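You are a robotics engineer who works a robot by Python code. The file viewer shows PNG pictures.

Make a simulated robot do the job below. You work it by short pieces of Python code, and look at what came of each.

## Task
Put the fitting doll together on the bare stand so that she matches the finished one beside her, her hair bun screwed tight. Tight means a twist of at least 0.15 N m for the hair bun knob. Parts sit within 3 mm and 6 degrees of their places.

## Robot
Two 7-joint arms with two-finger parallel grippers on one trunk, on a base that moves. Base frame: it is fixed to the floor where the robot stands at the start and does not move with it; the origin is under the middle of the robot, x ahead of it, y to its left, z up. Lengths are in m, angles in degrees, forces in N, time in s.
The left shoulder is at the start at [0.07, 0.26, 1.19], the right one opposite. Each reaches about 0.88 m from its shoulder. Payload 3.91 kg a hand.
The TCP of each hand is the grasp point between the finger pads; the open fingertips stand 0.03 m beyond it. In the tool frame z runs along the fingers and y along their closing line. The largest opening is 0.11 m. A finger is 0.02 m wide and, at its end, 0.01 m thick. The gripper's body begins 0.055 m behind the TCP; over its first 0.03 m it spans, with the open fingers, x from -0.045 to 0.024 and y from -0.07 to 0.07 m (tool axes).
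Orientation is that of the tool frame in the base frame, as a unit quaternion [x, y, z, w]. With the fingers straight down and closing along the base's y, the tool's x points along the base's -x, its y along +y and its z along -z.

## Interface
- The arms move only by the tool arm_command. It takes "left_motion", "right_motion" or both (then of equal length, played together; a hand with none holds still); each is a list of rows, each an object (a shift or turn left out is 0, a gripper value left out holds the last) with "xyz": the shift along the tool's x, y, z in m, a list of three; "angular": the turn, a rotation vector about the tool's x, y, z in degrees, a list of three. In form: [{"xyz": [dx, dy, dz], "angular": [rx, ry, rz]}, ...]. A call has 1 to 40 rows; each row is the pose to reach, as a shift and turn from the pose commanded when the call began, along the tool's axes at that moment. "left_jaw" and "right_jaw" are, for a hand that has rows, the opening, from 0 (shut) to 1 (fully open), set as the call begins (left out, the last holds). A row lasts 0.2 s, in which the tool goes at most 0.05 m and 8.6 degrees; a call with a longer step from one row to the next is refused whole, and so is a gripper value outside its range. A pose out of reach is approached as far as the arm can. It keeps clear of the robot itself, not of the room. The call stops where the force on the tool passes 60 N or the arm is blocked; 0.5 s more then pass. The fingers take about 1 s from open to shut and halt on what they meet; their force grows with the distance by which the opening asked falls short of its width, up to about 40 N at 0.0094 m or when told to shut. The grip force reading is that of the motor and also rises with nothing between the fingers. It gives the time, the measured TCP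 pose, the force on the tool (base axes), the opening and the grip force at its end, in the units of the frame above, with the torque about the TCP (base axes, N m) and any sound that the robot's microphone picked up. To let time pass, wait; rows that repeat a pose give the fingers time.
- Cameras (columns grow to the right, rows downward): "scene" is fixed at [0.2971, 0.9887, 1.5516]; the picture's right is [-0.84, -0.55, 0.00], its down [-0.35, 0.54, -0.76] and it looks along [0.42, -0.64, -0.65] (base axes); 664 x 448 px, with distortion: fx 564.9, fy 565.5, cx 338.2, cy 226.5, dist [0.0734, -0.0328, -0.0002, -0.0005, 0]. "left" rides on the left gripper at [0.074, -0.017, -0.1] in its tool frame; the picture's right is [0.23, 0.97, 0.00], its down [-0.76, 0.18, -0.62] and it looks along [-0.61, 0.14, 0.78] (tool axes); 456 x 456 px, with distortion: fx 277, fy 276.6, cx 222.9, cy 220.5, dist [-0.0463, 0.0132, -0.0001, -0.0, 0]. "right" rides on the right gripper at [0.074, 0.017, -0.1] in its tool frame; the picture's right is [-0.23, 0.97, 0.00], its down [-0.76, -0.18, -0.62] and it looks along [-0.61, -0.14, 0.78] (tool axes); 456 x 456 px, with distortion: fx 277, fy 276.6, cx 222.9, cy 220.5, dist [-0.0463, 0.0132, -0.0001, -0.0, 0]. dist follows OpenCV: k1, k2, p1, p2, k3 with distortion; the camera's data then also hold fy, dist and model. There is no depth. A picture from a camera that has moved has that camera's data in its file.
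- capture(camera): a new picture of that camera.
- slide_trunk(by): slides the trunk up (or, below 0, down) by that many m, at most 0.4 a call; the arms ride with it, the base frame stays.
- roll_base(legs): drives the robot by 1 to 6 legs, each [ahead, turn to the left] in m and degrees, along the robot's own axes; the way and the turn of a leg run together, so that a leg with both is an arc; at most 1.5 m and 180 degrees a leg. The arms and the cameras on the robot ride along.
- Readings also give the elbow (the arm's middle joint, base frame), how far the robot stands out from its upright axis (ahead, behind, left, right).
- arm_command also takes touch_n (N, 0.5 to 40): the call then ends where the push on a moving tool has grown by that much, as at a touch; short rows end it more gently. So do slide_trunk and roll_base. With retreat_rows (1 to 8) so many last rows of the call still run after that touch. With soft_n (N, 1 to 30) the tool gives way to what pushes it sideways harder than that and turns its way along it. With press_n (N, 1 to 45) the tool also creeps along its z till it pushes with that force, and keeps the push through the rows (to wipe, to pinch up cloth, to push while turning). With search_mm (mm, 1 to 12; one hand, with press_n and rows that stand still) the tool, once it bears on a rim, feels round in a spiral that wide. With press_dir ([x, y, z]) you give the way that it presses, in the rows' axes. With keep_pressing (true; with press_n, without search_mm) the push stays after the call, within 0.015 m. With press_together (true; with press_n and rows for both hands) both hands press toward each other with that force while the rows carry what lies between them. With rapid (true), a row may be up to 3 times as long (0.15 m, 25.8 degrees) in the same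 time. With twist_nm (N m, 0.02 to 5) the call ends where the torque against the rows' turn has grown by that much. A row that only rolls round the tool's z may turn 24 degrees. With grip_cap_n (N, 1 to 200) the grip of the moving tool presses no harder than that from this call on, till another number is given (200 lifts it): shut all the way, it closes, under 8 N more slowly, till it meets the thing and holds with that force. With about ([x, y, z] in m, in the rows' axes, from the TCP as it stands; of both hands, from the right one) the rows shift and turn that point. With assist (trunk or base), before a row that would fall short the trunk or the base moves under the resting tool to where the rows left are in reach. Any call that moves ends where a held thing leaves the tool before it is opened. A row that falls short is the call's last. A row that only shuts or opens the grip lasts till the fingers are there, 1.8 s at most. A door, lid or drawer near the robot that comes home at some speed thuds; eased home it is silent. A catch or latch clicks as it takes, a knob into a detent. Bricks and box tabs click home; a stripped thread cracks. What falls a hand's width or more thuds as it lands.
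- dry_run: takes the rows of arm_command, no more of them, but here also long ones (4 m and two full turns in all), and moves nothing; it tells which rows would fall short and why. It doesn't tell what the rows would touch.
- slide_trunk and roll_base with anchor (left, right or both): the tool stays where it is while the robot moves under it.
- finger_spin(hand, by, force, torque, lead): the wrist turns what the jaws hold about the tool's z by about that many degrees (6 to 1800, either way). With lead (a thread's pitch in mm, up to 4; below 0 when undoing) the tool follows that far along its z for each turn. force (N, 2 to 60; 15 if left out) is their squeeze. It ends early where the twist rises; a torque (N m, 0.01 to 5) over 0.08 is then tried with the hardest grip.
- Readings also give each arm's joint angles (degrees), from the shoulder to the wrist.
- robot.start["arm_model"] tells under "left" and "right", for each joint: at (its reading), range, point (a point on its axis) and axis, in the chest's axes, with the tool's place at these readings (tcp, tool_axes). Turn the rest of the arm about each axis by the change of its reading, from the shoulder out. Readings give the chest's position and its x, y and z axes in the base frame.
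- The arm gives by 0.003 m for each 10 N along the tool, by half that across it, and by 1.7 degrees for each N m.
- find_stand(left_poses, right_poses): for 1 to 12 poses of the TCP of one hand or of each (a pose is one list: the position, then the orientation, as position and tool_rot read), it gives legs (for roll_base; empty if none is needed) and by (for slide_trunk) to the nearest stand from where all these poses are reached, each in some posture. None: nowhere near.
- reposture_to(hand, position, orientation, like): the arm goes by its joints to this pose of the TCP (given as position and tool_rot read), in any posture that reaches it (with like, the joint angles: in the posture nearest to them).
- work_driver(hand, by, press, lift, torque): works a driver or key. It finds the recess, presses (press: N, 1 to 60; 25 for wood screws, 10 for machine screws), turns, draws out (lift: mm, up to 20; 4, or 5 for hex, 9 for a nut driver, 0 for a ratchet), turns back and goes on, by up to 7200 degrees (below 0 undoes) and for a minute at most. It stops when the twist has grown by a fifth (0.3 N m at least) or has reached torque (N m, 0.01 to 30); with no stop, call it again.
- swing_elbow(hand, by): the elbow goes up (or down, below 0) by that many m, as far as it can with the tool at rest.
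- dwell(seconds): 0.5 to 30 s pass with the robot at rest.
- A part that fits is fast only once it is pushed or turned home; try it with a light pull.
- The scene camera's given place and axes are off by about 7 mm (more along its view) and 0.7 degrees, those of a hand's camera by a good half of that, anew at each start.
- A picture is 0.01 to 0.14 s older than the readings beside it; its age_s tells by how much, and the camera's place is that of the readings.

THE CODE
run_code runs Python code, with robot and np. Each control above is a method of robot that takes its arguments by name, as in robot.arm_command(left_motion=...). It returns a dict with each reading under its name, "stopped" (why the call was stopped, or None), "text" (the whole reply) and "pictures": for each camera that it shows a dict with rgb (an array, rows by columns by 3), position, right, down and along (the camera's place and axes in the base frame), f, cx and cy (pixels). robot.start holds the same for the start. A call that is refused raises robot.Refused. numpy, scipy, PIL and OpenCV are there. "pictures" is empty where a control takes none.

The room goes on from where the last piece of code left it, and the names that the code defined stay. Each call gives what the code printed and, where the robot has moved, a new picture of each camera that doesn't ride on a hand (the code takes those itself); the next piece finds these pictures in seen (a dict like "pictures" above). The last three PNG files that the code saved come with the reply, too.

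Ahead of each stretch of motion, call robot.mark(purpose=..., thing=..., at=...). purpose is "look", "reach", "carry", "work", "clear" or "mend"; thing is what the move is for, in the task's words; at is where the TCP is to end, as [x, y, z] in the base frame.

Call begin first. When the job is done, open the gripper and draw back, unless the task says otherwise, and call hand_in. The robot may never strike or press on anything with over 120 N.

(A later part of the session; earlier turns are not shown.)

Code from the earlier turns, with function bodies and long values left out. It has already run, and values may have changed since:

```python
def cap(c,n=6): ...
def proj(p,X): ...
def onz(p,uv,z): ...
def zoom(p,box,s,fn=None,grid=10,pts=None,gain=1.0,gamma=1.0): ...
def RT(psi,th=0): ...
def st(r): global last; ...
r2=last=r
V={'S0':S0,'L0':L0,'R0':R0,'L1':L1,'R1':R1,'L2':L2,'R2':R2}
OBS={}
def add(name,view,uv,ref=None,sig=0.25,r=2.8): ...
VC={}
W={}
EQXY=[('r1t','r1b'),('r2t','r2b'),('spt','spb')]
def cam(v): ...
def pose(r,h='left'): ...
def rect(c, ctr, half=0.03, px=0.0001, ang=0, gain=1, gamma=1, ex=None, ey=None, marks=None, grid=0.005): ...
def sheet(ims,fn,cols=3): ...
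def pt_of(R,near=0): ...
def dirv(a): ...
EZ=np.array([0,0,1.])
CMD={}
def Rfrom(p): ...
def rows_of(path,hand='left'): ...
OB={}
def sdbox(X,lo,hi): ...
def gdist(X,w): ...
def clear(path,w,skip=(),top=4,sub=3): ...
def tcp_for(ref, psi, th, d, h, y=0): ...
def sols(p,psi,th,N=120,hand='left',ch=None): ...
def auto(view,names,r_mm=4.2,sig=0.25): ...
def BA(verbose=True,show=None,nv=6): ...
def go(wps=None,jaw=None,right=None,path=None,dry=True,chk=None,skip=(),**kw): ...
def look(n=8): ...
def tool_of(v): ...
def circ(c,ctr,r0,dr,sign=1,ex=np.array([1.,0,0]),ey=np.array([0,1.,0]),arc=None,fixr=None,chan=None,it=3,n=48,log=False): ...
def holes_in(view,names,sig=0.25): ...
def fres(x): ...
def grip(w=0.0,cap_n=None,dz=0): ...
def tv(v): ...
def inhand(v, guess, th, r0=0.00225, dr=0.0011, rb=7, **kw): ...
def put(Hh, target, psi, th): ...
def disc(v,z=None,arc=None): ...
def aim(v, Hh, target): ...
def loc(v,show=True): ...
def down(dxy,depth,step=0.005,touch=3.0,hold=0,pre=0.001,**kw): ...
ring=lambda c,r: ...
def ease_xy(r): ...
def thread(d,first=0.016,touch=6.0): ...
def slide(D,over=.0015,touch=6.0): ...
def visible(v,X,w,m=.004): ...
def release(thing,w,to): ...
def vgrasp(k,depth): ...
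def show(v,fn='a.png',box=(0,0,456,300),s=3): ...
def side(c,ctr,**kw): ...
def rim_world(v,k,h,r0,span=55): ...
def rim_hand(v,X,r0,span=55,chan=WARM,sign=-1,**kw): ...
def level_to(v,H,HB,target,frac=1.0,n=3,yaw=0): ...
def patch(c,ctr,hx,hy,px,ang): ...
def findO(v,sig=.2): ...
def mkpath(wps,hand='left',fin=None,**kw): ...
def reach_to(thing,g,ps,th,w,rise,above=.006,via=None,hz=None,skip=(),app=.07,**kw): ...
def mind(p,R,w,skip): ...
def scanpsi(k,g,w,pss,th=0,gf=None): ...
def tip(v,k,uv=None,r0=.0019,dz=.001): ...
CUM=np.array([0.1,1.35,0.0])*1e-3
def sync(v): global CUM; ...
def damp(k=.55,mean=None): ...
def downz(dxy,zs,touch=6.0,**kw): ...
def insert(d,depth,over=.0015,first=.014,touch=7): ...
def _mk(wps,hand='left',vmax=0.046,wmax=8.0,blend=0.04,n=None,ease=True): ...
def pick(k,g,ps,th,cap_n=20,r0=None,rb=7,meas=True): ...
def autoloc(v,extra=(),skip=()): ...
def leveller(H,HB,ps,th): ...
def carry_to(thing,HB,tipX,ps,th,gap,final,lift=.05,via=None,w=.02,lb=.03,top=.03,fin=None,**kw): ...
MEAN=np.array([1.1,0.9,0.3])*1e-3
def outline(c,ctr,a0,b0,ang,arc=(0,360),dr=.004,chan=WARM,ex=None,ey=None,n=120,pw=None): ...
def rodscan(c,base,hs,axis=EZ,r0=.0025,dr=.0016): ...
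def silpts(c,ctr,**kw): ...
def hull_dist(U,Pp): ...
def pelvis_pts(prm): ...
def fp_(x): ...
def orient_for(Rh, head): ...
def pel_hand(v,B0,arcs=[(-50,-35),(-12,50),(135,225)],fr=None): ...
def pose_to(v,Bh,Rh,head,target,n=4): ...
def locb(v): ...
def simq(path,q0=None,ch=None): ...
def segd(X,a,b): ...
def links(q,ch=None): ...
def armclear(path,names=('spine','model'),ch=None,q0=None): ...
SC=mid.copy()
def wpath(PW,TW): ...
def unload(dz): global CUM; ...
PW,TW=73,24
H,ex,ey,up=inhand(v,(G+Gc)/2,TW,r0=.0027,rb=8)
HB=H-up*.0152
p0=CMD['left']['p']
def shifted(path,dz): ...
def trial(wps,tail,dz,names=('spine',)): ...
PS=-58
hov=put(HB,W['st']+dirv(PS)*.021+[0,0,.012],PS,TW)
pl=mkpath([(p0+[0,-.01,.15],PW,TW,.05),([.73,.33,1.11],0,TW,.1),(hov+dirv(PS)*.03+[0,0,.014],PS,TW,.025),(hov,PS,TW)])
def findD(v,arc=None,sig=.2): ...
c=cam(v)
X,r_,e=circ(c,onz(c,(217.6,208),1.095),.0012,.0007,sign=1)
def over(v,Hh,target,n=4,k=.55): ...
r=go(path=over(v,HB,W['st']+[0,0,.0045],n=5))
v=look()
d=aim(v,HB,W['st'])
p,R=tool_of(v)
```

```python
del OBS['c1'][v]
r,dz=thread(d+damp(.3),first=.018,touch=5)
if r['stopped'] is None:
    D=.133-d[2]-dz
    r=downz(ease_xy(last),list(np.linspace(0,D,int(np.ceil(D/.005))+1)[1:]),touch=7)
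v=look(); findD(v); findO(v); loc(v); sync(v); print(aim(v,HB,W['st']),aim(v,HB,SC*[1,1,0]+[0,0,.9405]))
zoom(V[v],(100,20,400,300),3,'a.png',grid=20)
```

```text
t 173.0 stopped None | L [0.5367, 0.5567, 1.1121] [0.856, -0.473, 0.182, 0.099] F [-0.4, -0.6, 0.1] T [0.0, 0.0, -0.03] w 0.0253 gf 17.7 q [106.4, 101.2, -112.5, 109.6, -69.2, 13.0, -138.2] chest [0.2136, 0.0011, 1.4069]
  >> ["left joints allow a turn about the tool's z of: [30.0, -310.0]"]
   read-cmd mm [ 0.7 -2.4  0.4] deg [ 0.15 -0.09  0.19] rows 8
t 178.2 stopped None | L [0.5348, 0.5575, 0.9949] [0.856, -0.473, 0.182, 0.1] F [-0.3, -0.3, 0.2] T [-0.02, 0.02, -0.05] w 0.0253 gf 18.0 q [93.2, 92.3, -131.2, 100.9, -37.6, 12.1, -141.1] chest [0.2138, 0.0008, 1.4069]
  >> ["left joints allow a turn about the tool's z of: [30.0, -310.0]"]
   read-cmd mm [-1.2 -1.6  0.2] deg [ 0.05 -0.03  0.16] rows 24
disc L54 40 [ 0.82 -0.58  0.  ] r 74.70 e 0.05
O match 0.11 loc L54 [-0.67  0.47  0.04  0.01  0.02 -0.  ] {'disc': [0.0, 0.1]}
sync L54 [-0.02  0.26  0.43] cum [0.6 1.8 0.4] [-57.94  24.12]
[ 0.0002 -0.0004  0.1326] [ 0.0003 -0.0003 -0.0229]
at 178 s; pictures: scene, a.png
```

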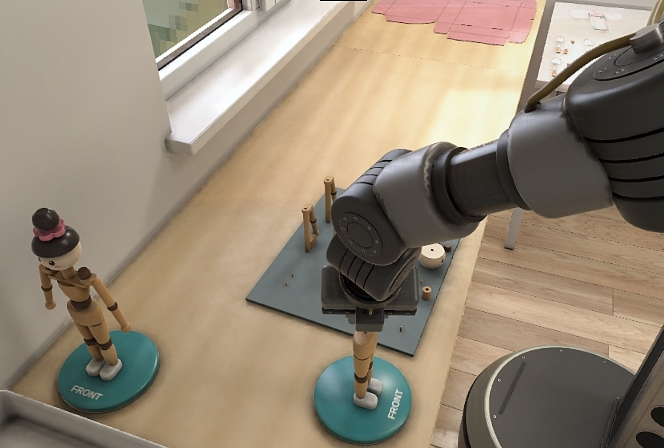

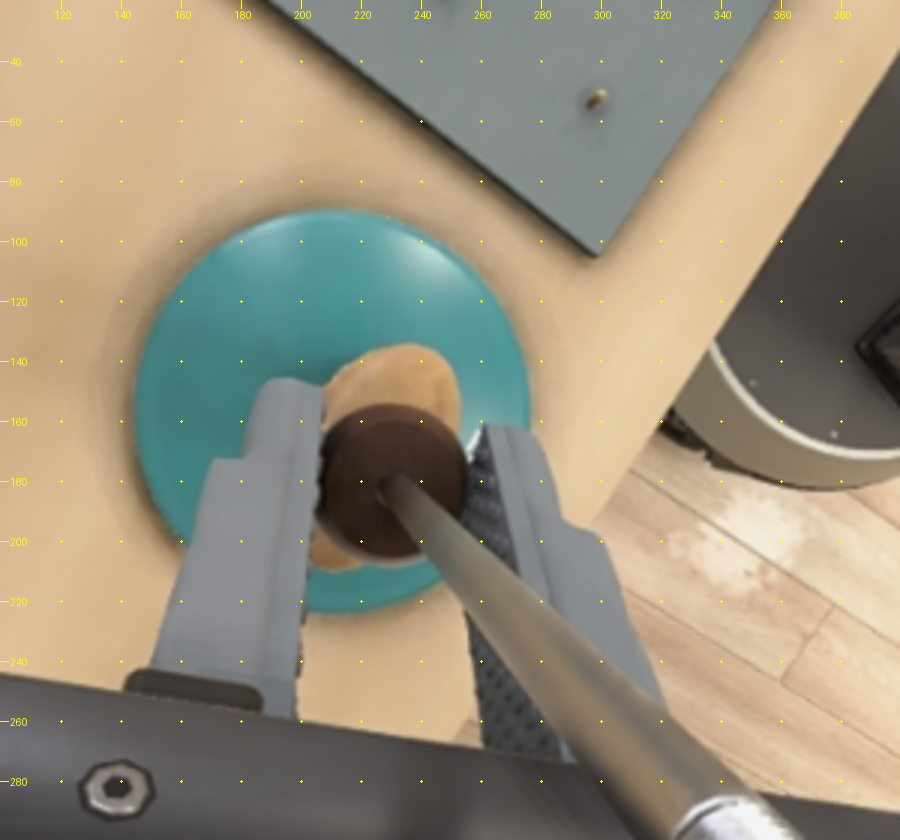

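```python
import inspect
V['S55']=cap('scene',8)
from PIL import Image
Image.fromarray(V['S55']['rgb']).resize((1328,896),Image.LANCZOS).save('a.png')
Image.fromarray(V['L54']['rgb']).resize((912,912),Image.LANCZOS).save('b.png')
```

```text
at 178 s; pictures: a.png, b.png
```

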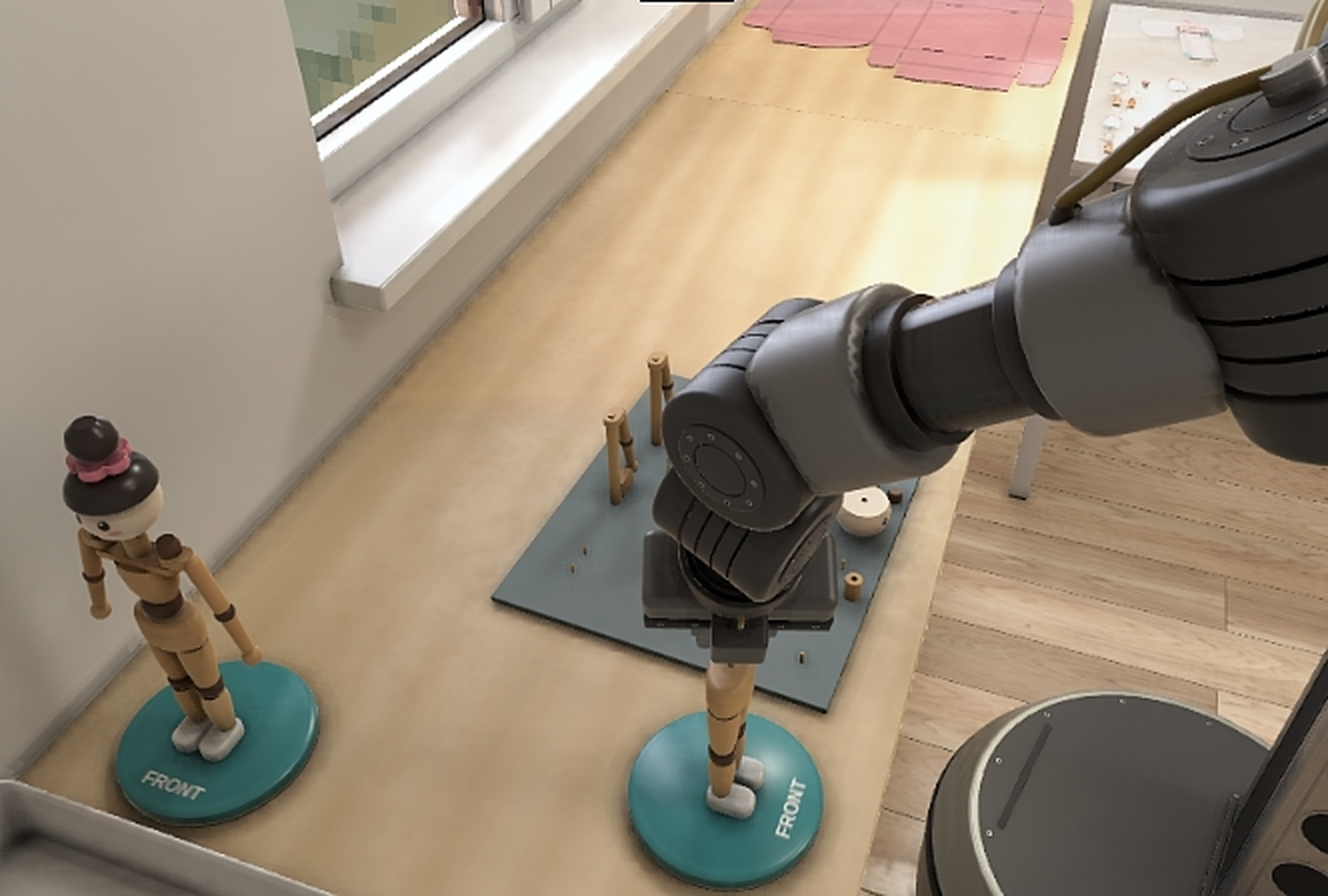

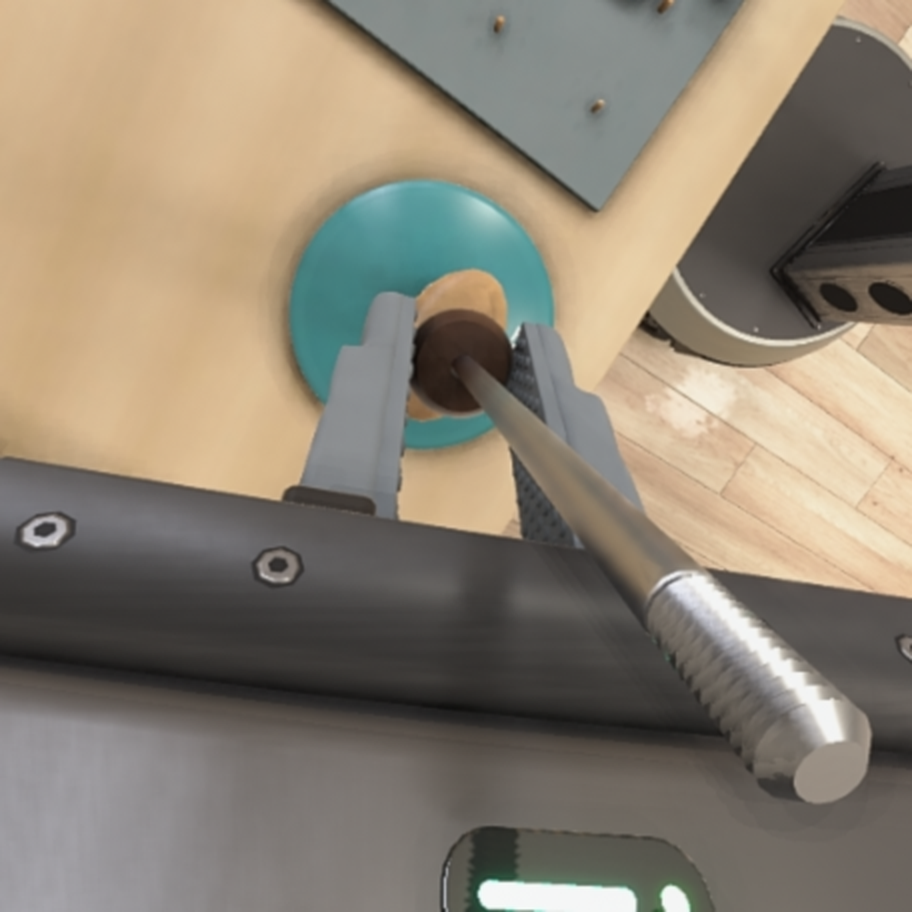

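```python
def cyl(c,r,z0,z1,nz=8,na=16,rb=None,ang=0):
    a=np.linspace(0,2*np.pi,na,endpoint=False); e1=dirv(ang); e2=dirv(ang+90)
    return np.array([np.r_[c[:2],0]+r*np.cos(t)*e1+(rb or r)*np.sin(t)*e2+z*EZ for z in np.linspace(z0,z1,nz) for t in a])
def gcross(ref,ps,th,z0,y=0):  # TCP so that the fingers' centre line meets the point ref at tool z=z0
    return np.array(ref)-RT(ps,th)@np.array([0,y,z0])
ps,th=-80.3,25
g=gcross(W['chest']-[0,0,.010],ps,th,.015)
print(g, 'tip in tool at the seat', RT(-77,25).T@(W['st']-gcross(np.r_[SC[:2],.998-.010],-77,25,.015)))
p0=CMD['left']['p']; top=p0+[0,0,.155]; ov=g+[0,0,.08]
wps=[(top,-58,24,.02),(np.r_[.60,.50,1.15],-62,24,.06),(ov+[0,0,.04],ps,th,.08),(g+[0,0,.035],ps,th)]
pl=mkpath(wps); clear(pl,.05,skip=()); S=armclear(pl); print(len(pl)); print(robot.dry_run(left_motion=rows_of(pl))['text'])
pl2=pl+[(g,RT(ps,th),ps)]; S=armclear(pl2); clear(pl2[-2:],.05)
for p,R,q in pl: print(np.round(p,3),round(q))
sheet([side(cam(v),W['chest']-[0,0,.015],half=.045,px=.0002) for v in ['L0','L1','L2','L40','L46','L47']],'c.png')
```

```text
[0.6943 0.376  0.8335] tip in tool at the seat [ 0.0457  0.0002 -0.0828]
clear: [('spine', np.float64(5.9), 'body', 0), ('chest', np.float64(14.0), 'tip', 15), ('hips', np.float64(37.6), 'tip', 0), ('pegs', np.float64(48.5), 'tip', 15)]
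arm clear {'spine': (20, 'fl', 0), 'model': (228, 'fore', 13)} end q [  65.   50. -114.   77.  -29.   14. -142.] min margin 11 err 0.0 elbow [0.52 0.53 1.28]
16
every row is in reach
arm clear {'spine': (20, 'fl', 0), 'model': (228, 'fore', 13)} end q [  61.   47. -114.   69.  -26.   16. -143.] min margin 11 err 0.0 elbow [0.52 0.52 1.26]
clear: [('chest', np.float64(12.7), 'tip', 1), ('pegs', np.float64(31.8), 'tip', 1), ('flower', np.float64(54.4), 'tip', 1), ('arm1', np.float64(65.0), 'body', 1)]
[0.536 0.559 1.009] -58
[0.536 0.559 1.04 ] -58
[0.536 0.559 1.085] -58
[0.536 0.559 1.13 ] -58
[0.559 0.538 1.15 ] -59
[0.591 0.507 1.143] -62
[0.615 0.48  1.117] -65
[0.632 0.458 1.083] -68
[0.649 0.435 1.048] -72
[0.666 0.413 1.013] -75
[0.68  0.394 0.975] -78
[0.69  0.382 0.933] -79
[0.693 0.377 0.9  ] -80
[0.694 0.376 0.88 ] -80
[0.694 0.376 0.871] -80
[0.694 0.376 0.869] -80
at 178 s; pictures: scene, c.png
```

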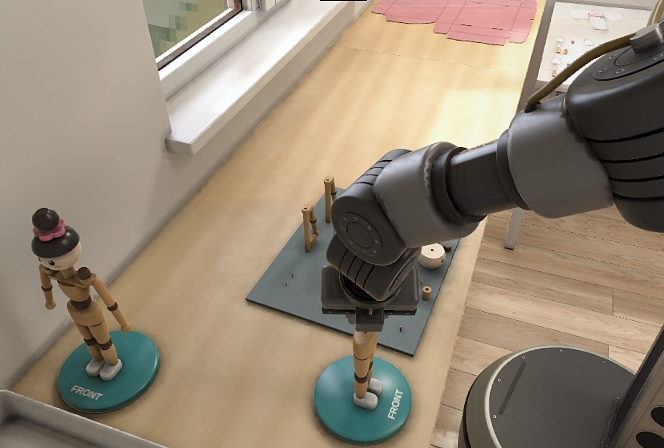

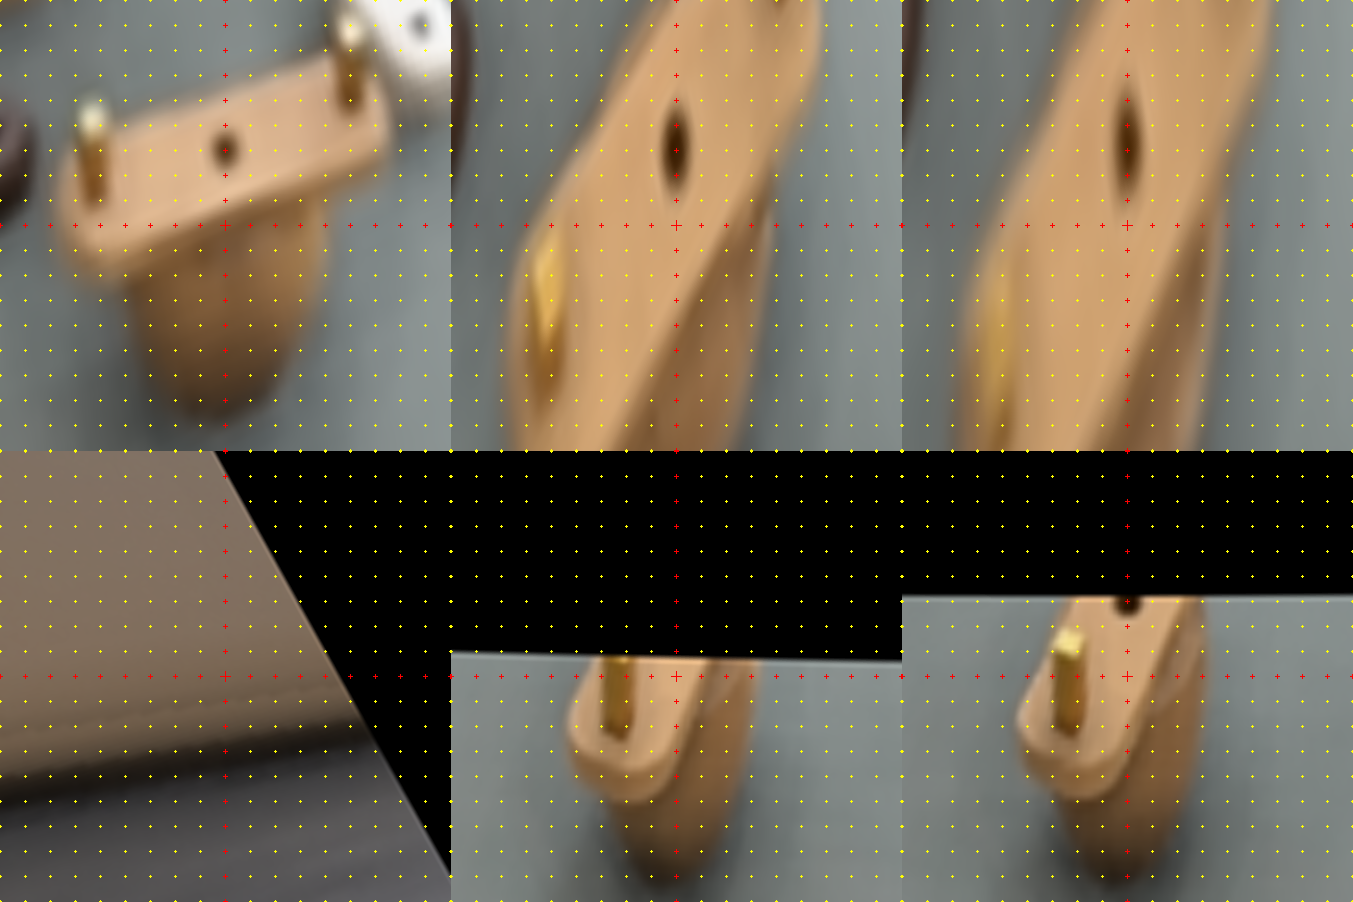

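```python
g=gcross(W['chest']-[0,0,.011],ps,th,.015)
clear(pl[3:],.05)
release('waist bead',.045,top)
wps=[(top,-58,24,.02),(np.r_[.60,.50,1.15],-62,24,.06),(g+[0,0,.12],ps,th,.08),(g+[0,0,.012],ps,th)]
robot.mark(purpose='reach',thing='chest',at=g.tolist())
r=go(wps,chk=.045)
v=look(); autoloc(v); show(v,'a.png')
sheet([rect(cam(v),W['chest'],half=.04,px=.0001,ang=9.7)],'b.png')
```

```text
clear: [('chest', np.float64(14.0), 'tip', 12), ('spine', np.float64(21.6), 'tip', 1), ('pegs', np.float64(48.5), 'tip', 12), ('flower', np.float64(68.0), 'tip', 12)]
t 178.8 stopped None | L [0.5364, 0.5577, 0.9954] [0.856, -0.473, 0.182, 0.1] F [-0.8, -1.2, 0.3] T [0.02, 0.02, 0.0] w 0.0455 gf 0.1 q [93.3, 92.4, -131.1, 100.9, -37.8, 12.1, -141.1] chest [0.2137, 0.001, 1.4069]
  >> ["left joints allow a turn about the tool's z of: [30.0, -310.0]"]
   read-cmd mm [ 0.4 -1.6  0.3] deg [ 0.05 -0.03  0.16] rows 1
clear: [('spine', np.float64(5.9), 'body', 0), ('chest', np.float64(10.2), 'tip', 14), ('pegs', np.float64(36.5), 'tip', 16), ('hips', np.float64(36.8), 'tip', 0)]
t 182.7 stopped None | L [0.6928, 0.3731, 0.842] [0.747, -0.629, 0.166, 0.14] F [0.5, -0.3, -0.1] T [0.01, 0.05, -0.03] w 0.0455 gf 0.0 q [62.7, 47.3, -116.2, 71.9, -25.5, 15.3, -141.9] chest [0.2135, 0.0009, 1.407]
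  >> ["left joints allow a turn about the tool's z of: [40.0, -360.0]"]
   read-cmd mm [-1.5 -2.9 -2.5] deg [-0.08  0.01  0.1 ] rows 17
loc L55 [ 0.75 -0.57 -0.82 -0.01 -0.02  0.02] {'flower': [-0.1, -0.2], 'chest': [0.0, 0.1]}
sync L55 [-0.31 -1.2  -2.45] cum [ 0.3  0.6 -2. ] [-80.35  24.99]
at 183 s; pictures: scene, a.png, b.png
```

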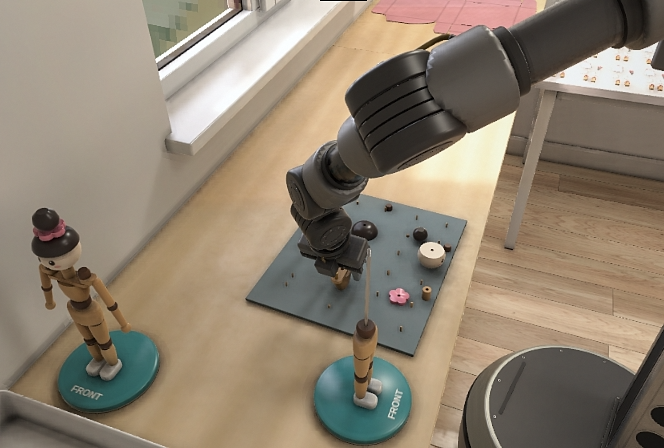

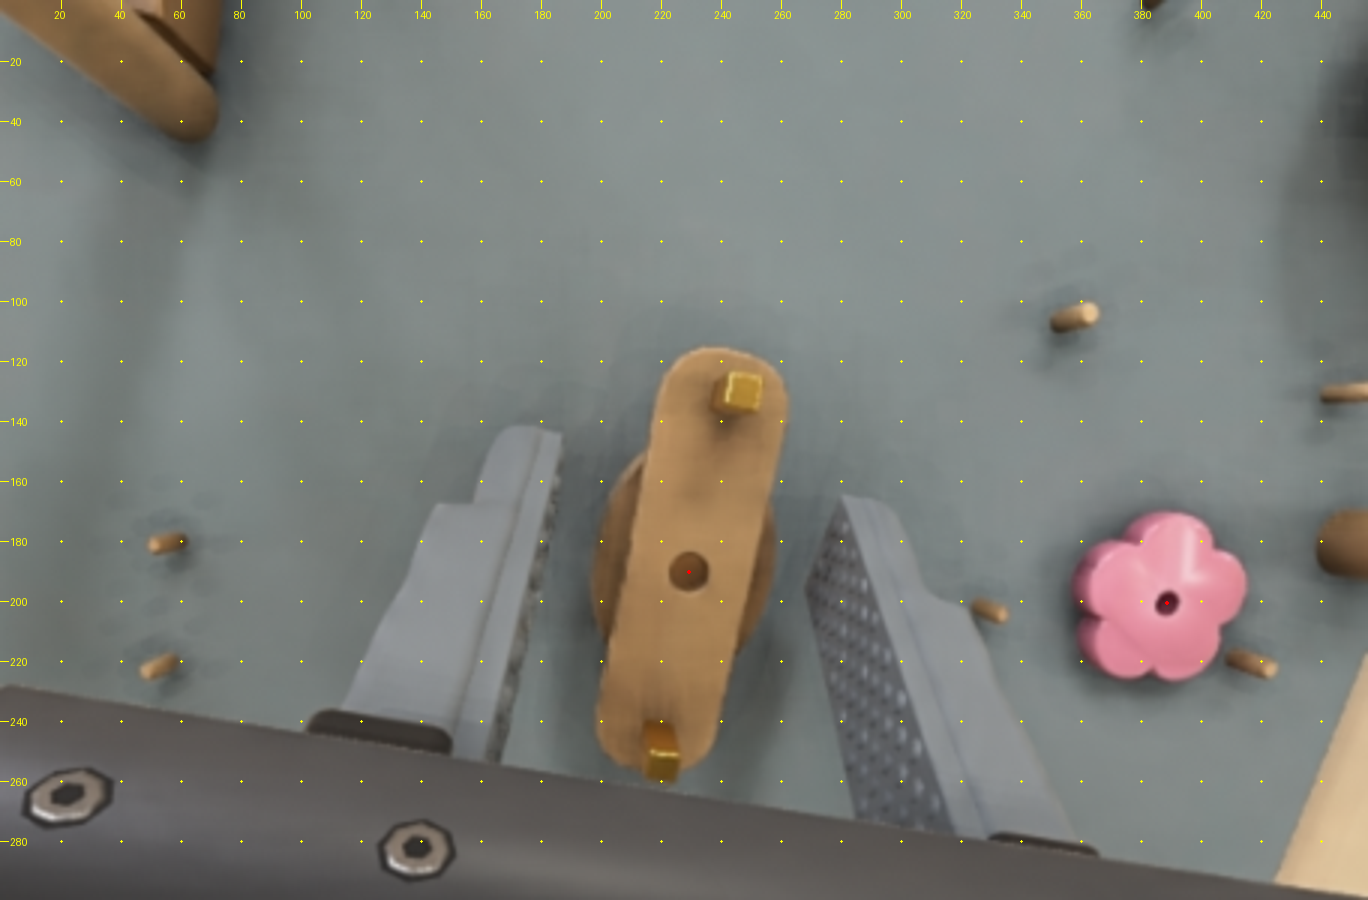

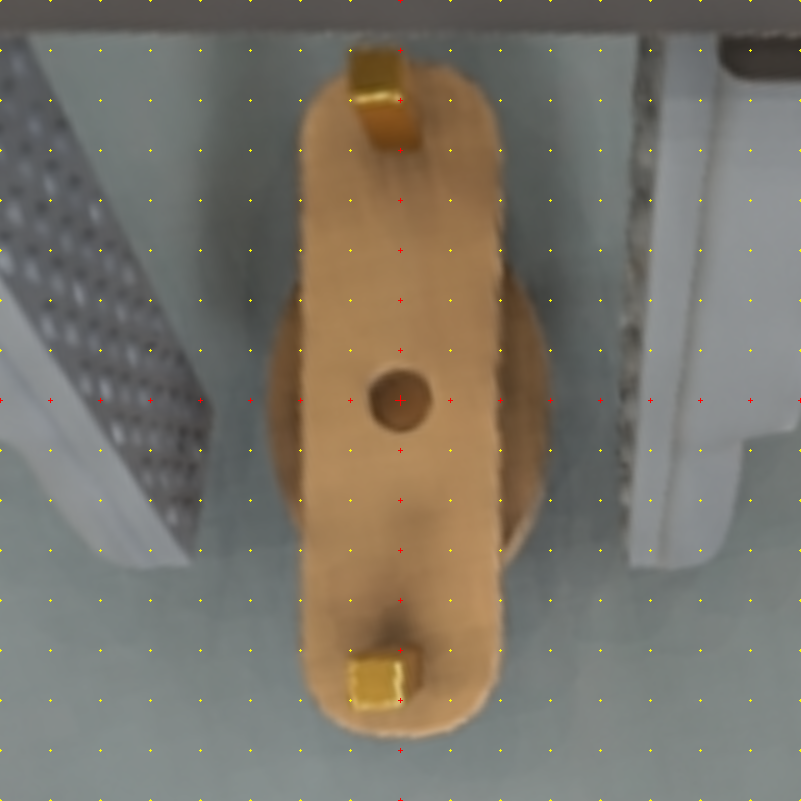

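```python
vL=v
v,H,ex,ey,up=pick('chest',g,ps,th,cap_n=25,r0=.003,rb=9)
t=tv(v)
sheet([rect(t,H,half=.04,px=.0001,ex=-ey*-1,ey=ex),rect(t,H+up*.0148,half=.04,px=.0001,ex=ey,ey=ex)],'c.png')
zoom(V[v],(100,60,360,300),4,'a.png',grid=20)
```

```text
t 183.6 stopped None | L [0.6937, 0.3754, 0.8326] [0.747, -0.629, 0.165, 0.138] F [1.0, 0.2, 0.2] T [0.02, -0.02, 0.04] w 0.0455 gf 0.1 q [61.4, 46.1, -116.2, 69.2, -24.6, 16.4, -142.4] chest [0.2139, 0.0008, 1.407]
  >> ["left joints allow a turn about the tool's z of: [40.0, -360.0]"]
   read-cmd mm [-0.2 -0.4  1.2] deg [ 0.17 -0.05  0.12] rows 3
t 184.9 stopped None | L [0.6942, 0.3763, 0.831] [0.747, -0.629, 0.165, 0.14] F [-0.3, 1.2, 0.4] T [0.03, 0.0, -0.02] w 0.0288 gf 23.5 q [61.4, 46.2, -116.2, 69.3, -24.5, 16.4, -142.5] chest [0.2138, 0.0009, 1.407]
  >> ["left joints allow a turn about the tool's z of: [40.0, -360.0]"]
   read-cmd mm [ 0.3  0.5 -0.4] deg [-0.    0.09  0.08] rows 1
loc L56 [-0.83  0.38  0.56  0.    0.01 -0.  ] {'flower': [0.0, 0.0]}
sync L56 [0.48 1.2  0.34] cum [ 0.8  1.8 -1.7] [-80.49  25.07]
guess cmd [4.6488 0.     5.0306] pic [5.9382 0.2481 4.7225] 1
in hand [5.88 0.04 5.15] r 3.15 e 0.00 px [234.1964 188.5605]
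at 185 s; pictures: scene, c.png, a.png
```

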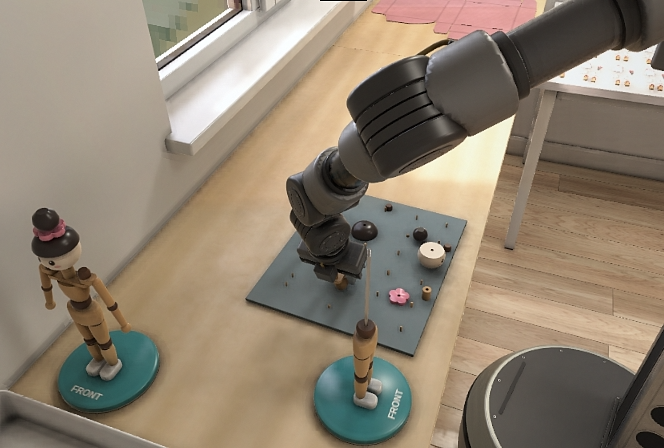

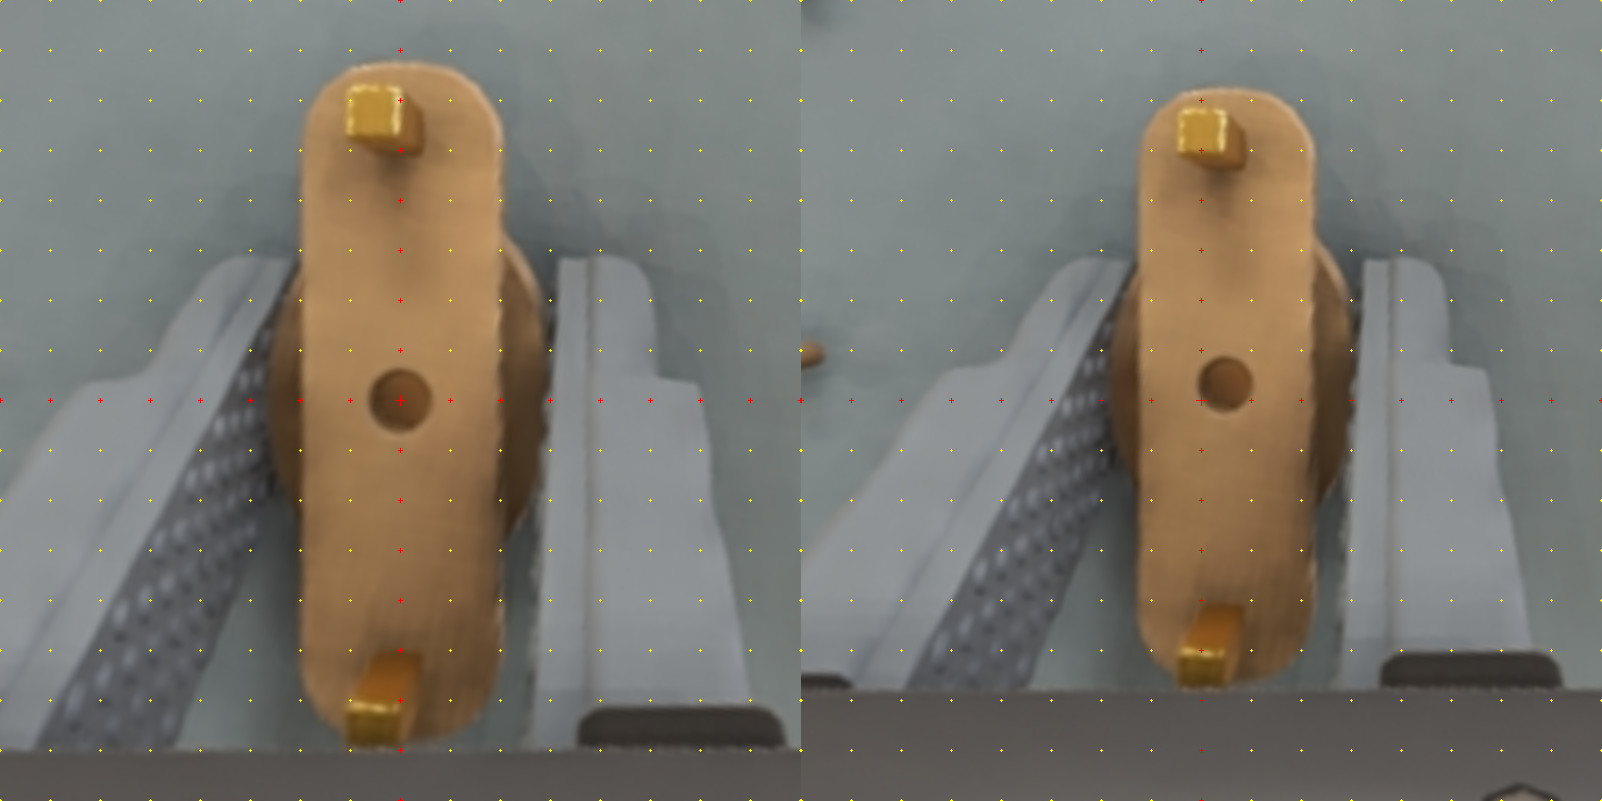

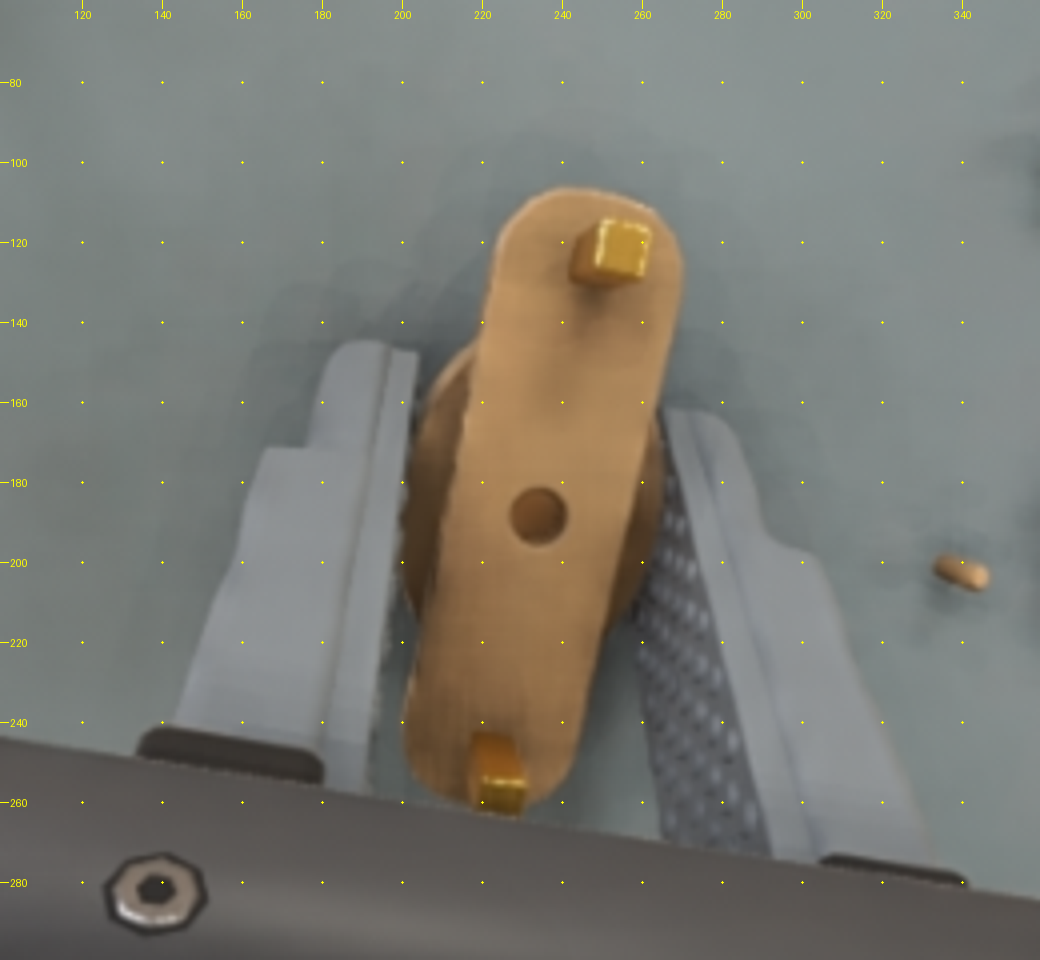

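```python
vC=v; HB=H-up*.0415
for vv in list(OBS['st']):
    if vv[0]!='L': continue
    ks=[k for k in OBS if vv in OBS[k] and k in W]
    keep=VC[vv].copy(); p_full,_=tool_of(vv); sv=OBS['st'].pop(vv)
    if len(ks)>1:
        loc(vv,False); c=cam(vv); X=onz(c,sv[0],W['st'][2]); print(vv,ks,'tip err mm',np.round((X-W['st'])*1e3,2),np.round(pt_of(tool_of(vv)[1],-60),1))
    OBS['st'][vv]=sv; VC[vv]=keep
OB['waistb']=cyl(SC,.013,.94,.956)
ps2=-76.8
p0=CMD['left']['p']; Rf=RT(ps2,th); hov=W['st']+[0,0,.006]-Rf@HB+(CUM-MEAN)*[1,1,.5]
wps=[(p0+[0,0,.09],ps,th,.07),(np.r_[p0[:2]+(hov-p0)[:2]*.45,hov[2]+.03],ps2,th,.09),(hov+[0,0,.03],ps2,th,.026),(hov,ps2,th)]
pl=mkpath(wps); clear(pl,.029); S=armclear(pl); print(len(pl)); 
fin=[(np.r_[hov[:2],z],Rf,ps2) for z in np.linspace(hov[2],.9558-(Rf@HB)[2],5)]
print(robot.dry_run(left_motion=rows_of(pl+fin))['text']); S=armclear(pl+fin); clear(fin,.029)
for p,R,q in pl: print(np.round((p+R@HB-W['st'])*1e3),round(q))
```

```text
L52 ['c1', 'st', 'disc'] tip err mm [-0.83  0.41  0.  ] [-57.9  24.1]
clear: [('spine', np.float64(21.3), 'tip', 14), ('pegs', np.float64(44.5), 'tip', 0), ('arm1', np.float64(66.3), 'body', 0), ('flower', np.float64(67.4), 'tip', 0)]
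arm clear {'spine': (51, 'fore', 0), 'model': (228, 'fore', 1)} end q [ 101.   96. -102.  103.  -80.   22. -158.] min margin 0 err 4.6 elbow [0.27 0.64 1.4 ]
15
every row is in reach
arm clear {'spine': (18, 'fl', 19), 'model': (228, 'fore', 1)} end q [  83.   88. -119.   95.  -45.   21. -160.] min margin 0 err 4.6 elbow [0.32 0.64 1.39]
clear: [('spine', np.float64(7.0), 'body', 3), ('waistb', np.float64(12.4), 'tip', 4), ('hips', np.float64(28.1), 'tip', 4), ('r2', np.float64(46.9), 'tip', 4)]
[ 155. -182. -295.] -80
[ 155. -182. -264.] -80
[ 151. -177. -221.] -80
[ 144. -169. -179.] -80
[ 134. -156. -139.] -79
[ 122. -143.  -99.] -79
[ 111. -130.  -58.] -78
[  99. -116.  -19.] -78
[ 81. -94.  14.] -77
[ 56. -65.  33.] -77
[ 28. -32.  35.] -77
[ 7. -7. 32.] -77
[ 0.  1. 16.] -77
[-0.  1.  7.] -77
[-0.  1.  5.] -77
at 185 s; pictures: scene
```

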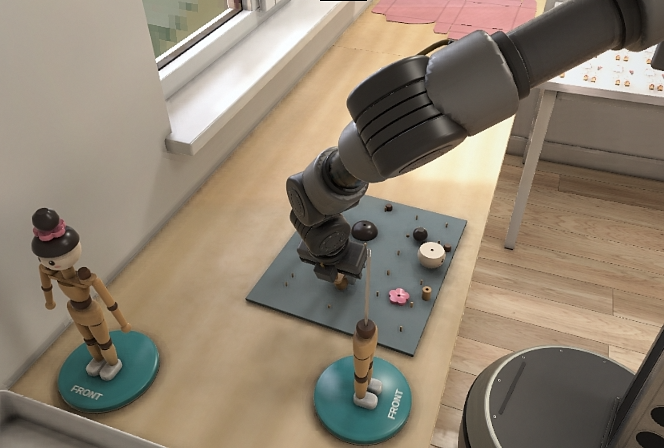

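```python
hov=W['st']+[0,0,.007]-Rf@HB+(CUM-MEAN)*[1,1,.5]
wps=[(p0+[0,0,.09],ps,th,.07),(np.r_[p0[:2]+(hov-p0)[:2]*.45,hov[2]+.02],ps2,th,.09),(hov+[0,0,.018],ps2,th,.016),(hov,ps2,th)]
robot.mark(purpose='carry',thing='chest',at=(np.r_[SC[:2],.9558]-Rf@HB).tolist())
r=go(wps,chk=.029)
v=look(); findD(v); findO(v); show(v,'a.png')
H2,_,_,_=inhand(v,H,th,r0=.003,rb=9)
V['S57']=cap('scene',8); zoom(V['S57'],(320,170,420,300),8,'b.png',pts=proj(cam('S57'),[W['st']]) if 'S57' in VC else None)
```

```text
clear: [('spine', np.float64(22.1), 'tip', 14), ('pegs', np.float64(44.4), 'tip', 0), ('arm1', np.float64(66.2), 'body', 0), ('flower', np.float64(67.2), 'tip', 0)]
t 188.3 stopped None | L [0.538, 0.5598, 1.1464] [0.764, -0.607, 0.169, 0.137] F [0.0, 0.3, 0.6] T [-0.05, 0.0, 0.01] w 0.0288 gf 23.1 q [100.7, 95.9, -101.5, 103.2, -80.4, 22.3, -158.0] chest [0.2137, 0.001, 1.407]
  >> ["left joints allow a turn about the tool's z of: [10.0, -330.0]"]
   read-cmd mm [-0.2 -0.5  0.7] deg [-0.19  0.2  -0.19] rows 15
disc L57 21 [-0.57 -0.62  0.  ] r 74.90 e 0.09
O match 0.17 in hand [5.87 0.12 5.14] r 3.07 e 0.01 px [234.3652 188.6331]
at 188 s; pictures: scene, a.png, b.png
```

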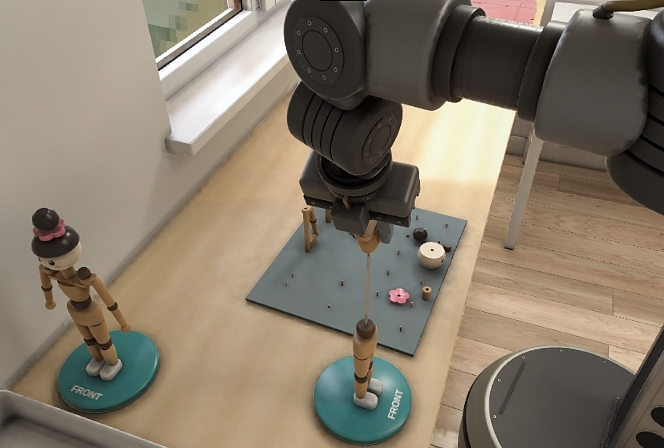

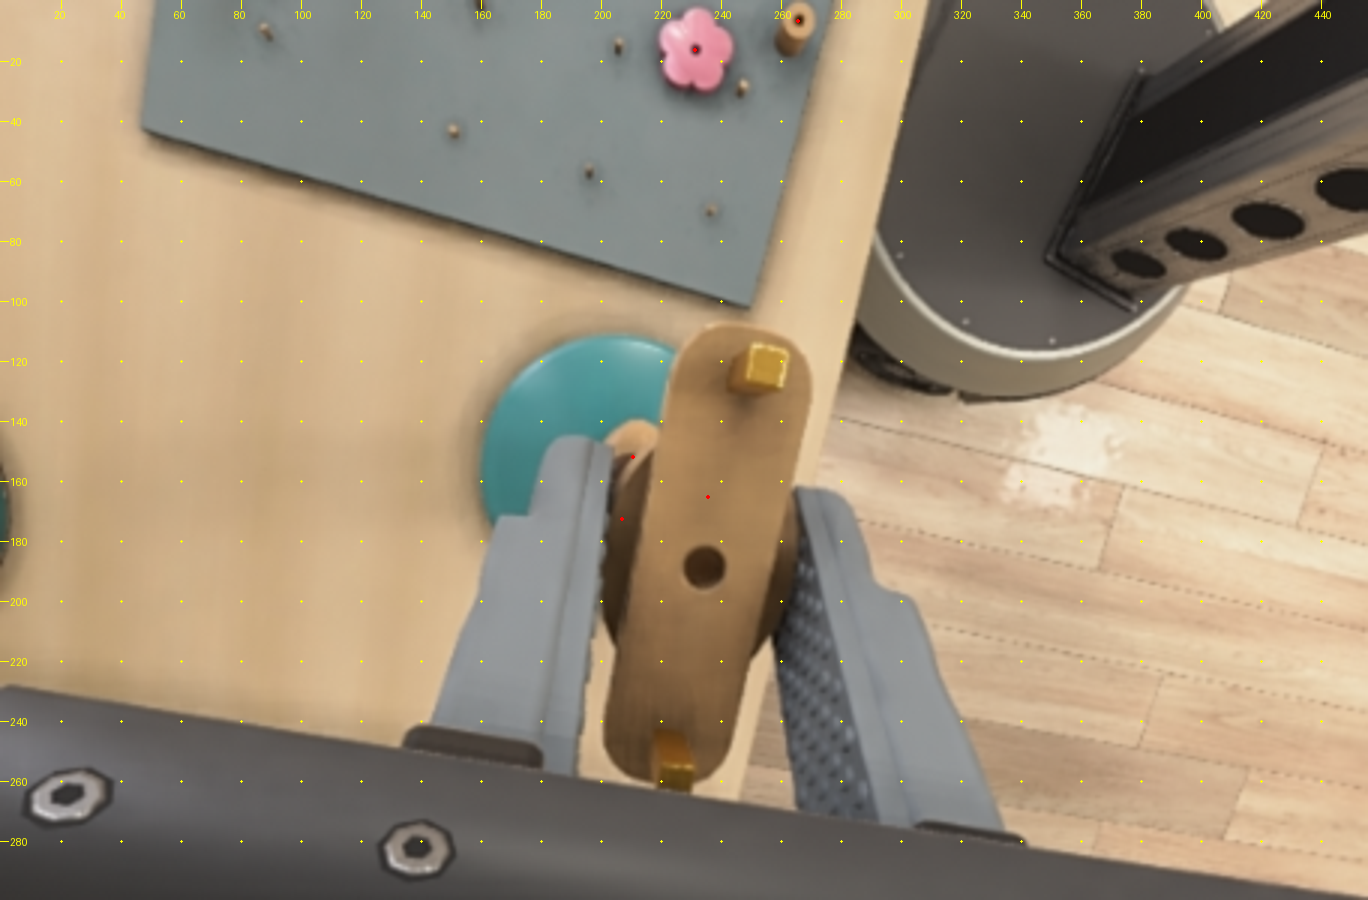

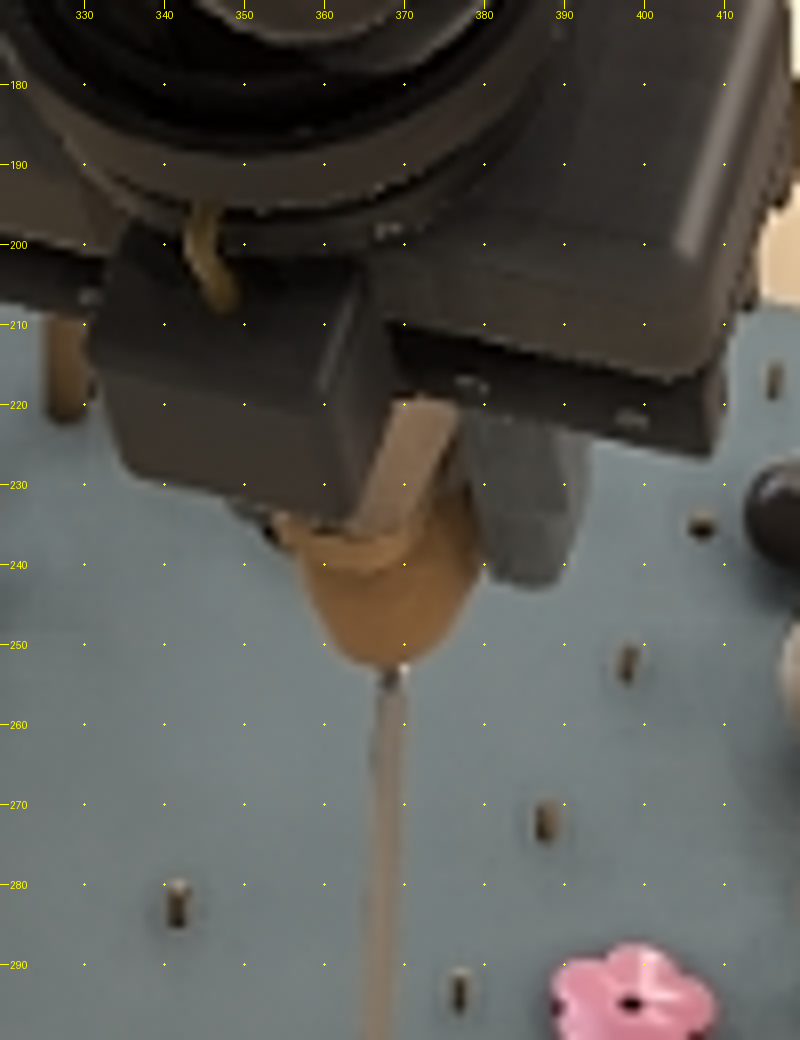

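```python
c=cam(v)
for k in('flower','neck'):
    add(k,v,proj(c,W[k]),ref=-1,sig=.2,r=3)
print({k:np.round(OBS[k][v][0]-proj(c,W[k]),2) for k in OBS if v in OBS[k]})
for vv in ['L50','L51','L52','L53']:
    print(vv,{k:(np.round(OBS[k][vv][0],1),OBS[k][vv][1]) for k in OBS if vv in OBS[k]})
sheet([zoom(V[v],(*(proj(c,W[k])-12),*(proj(c,W[k])+12)),20,pts=[proj(c,W[k])],grid=5) for k in('c1','c3','flower','neck')],'c.png',cols=4)
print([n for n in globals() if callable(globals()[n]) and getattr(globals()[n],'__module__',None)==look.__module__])
```

```text
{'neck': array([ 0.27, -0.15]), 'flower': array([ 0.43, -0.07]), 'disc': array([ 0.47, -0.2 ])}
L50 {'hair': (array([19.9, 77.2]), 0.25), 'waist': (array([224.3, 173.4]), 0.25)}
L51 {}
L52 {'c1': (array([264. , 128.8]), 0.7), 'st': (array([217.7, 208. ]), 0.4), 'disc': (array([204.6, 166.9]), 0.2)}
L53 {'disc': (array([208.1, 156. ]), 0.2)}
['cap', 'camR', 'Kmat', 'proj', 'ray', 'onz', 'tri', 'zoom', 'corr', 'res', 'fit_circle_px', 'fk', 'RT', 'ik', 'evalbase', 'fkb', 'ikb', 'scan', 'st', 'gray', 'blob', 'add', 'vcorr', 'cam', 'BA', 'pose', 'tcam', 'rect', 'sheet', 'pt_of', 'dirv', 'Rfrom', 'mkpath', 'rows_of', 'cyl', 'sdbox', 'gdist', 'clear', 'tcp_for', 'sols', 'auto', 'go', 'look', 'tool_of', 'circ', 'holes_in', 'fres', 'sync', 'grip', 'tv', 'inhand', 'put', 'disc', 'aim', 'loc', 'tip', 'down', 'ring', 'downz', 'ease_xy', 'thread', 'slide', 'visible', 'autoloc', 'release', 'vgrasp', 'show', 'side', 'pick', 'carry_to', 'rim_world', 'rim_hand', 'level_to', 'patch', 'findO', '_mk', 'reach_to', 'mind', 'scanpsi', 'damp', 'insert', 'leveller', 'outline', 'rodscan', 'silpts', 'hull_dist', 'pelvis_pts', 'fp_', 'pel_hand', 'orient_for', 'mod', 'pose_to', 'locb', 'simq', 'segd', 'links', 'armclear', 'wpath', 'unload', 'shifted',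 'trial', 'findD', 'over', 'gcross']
at 188 s; pictures: c.png
```

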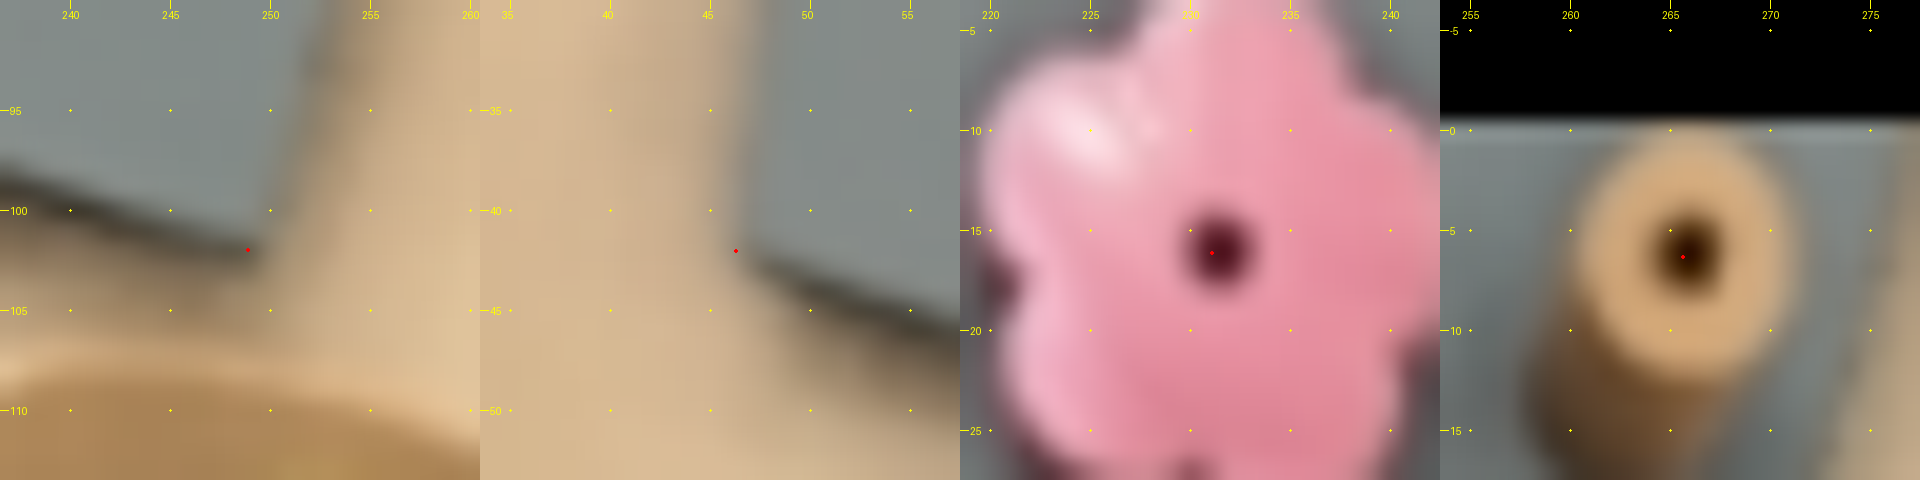

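```python
add('c1',v,(249.3,101.6),sig=.6); add('c3',v,(47.0,41.6),sig=.6)
OBS['disc'][v]=(OBS['disc'][v][0],.35)
loc(v); sync(v)
HB=H2-up*.0415
p,R=tool_of(v); print('tilt',np.degrees(np.cross(R@up,EZ)))
d=aim(v,HB,W['st']); print('d',d*1e3,'damp',damp()*1e3)
r,dz=thread(d+damp(),first=.016,touch=6)
```

```text
loc L57 [ 0.29  0.4   0.21  0.01 -0.01  0.  ] {'neck': [0.1, 0.0], 'flower': [-0.1, -0.1], 'c3': [-0.2, 0.3], 'c1': [-0.1, 0.2], 'disc': [-0.1, 0.0]}
sync L57 [-0.18  0.76  1.85] cum [0.6 2.6 0.2] [-76.98  25.12]
tilt [ 0.1511 -0.1421  0.    ]
d [ 0.6895 -1.5759 -7.8675] damp [-0.2623  0.9338  0.    ]
t 190.4 stopped None | L [0.5392, 0.5572, 1.1229] [0.764, -0.607, 0.17, 0.137] F [-0.2, -1.2, -0.3] T [0.01, 0.02, -0.01] w 0.0288 gf 22.6 q [97.8, 95.5, -104.4, 102.8, -74.8, 21.5, -158.3] chest [0.2137, 0.0009, 1.407]
  >> ["left joints allow a turn about the tool's z of: [10.0, -330.0]"]
   read-cmd mm [ 0.7 -3.2 -0.7] deg [-0.26  0.11 -0.17] rows 8
at 190 s; pictures: scene
```

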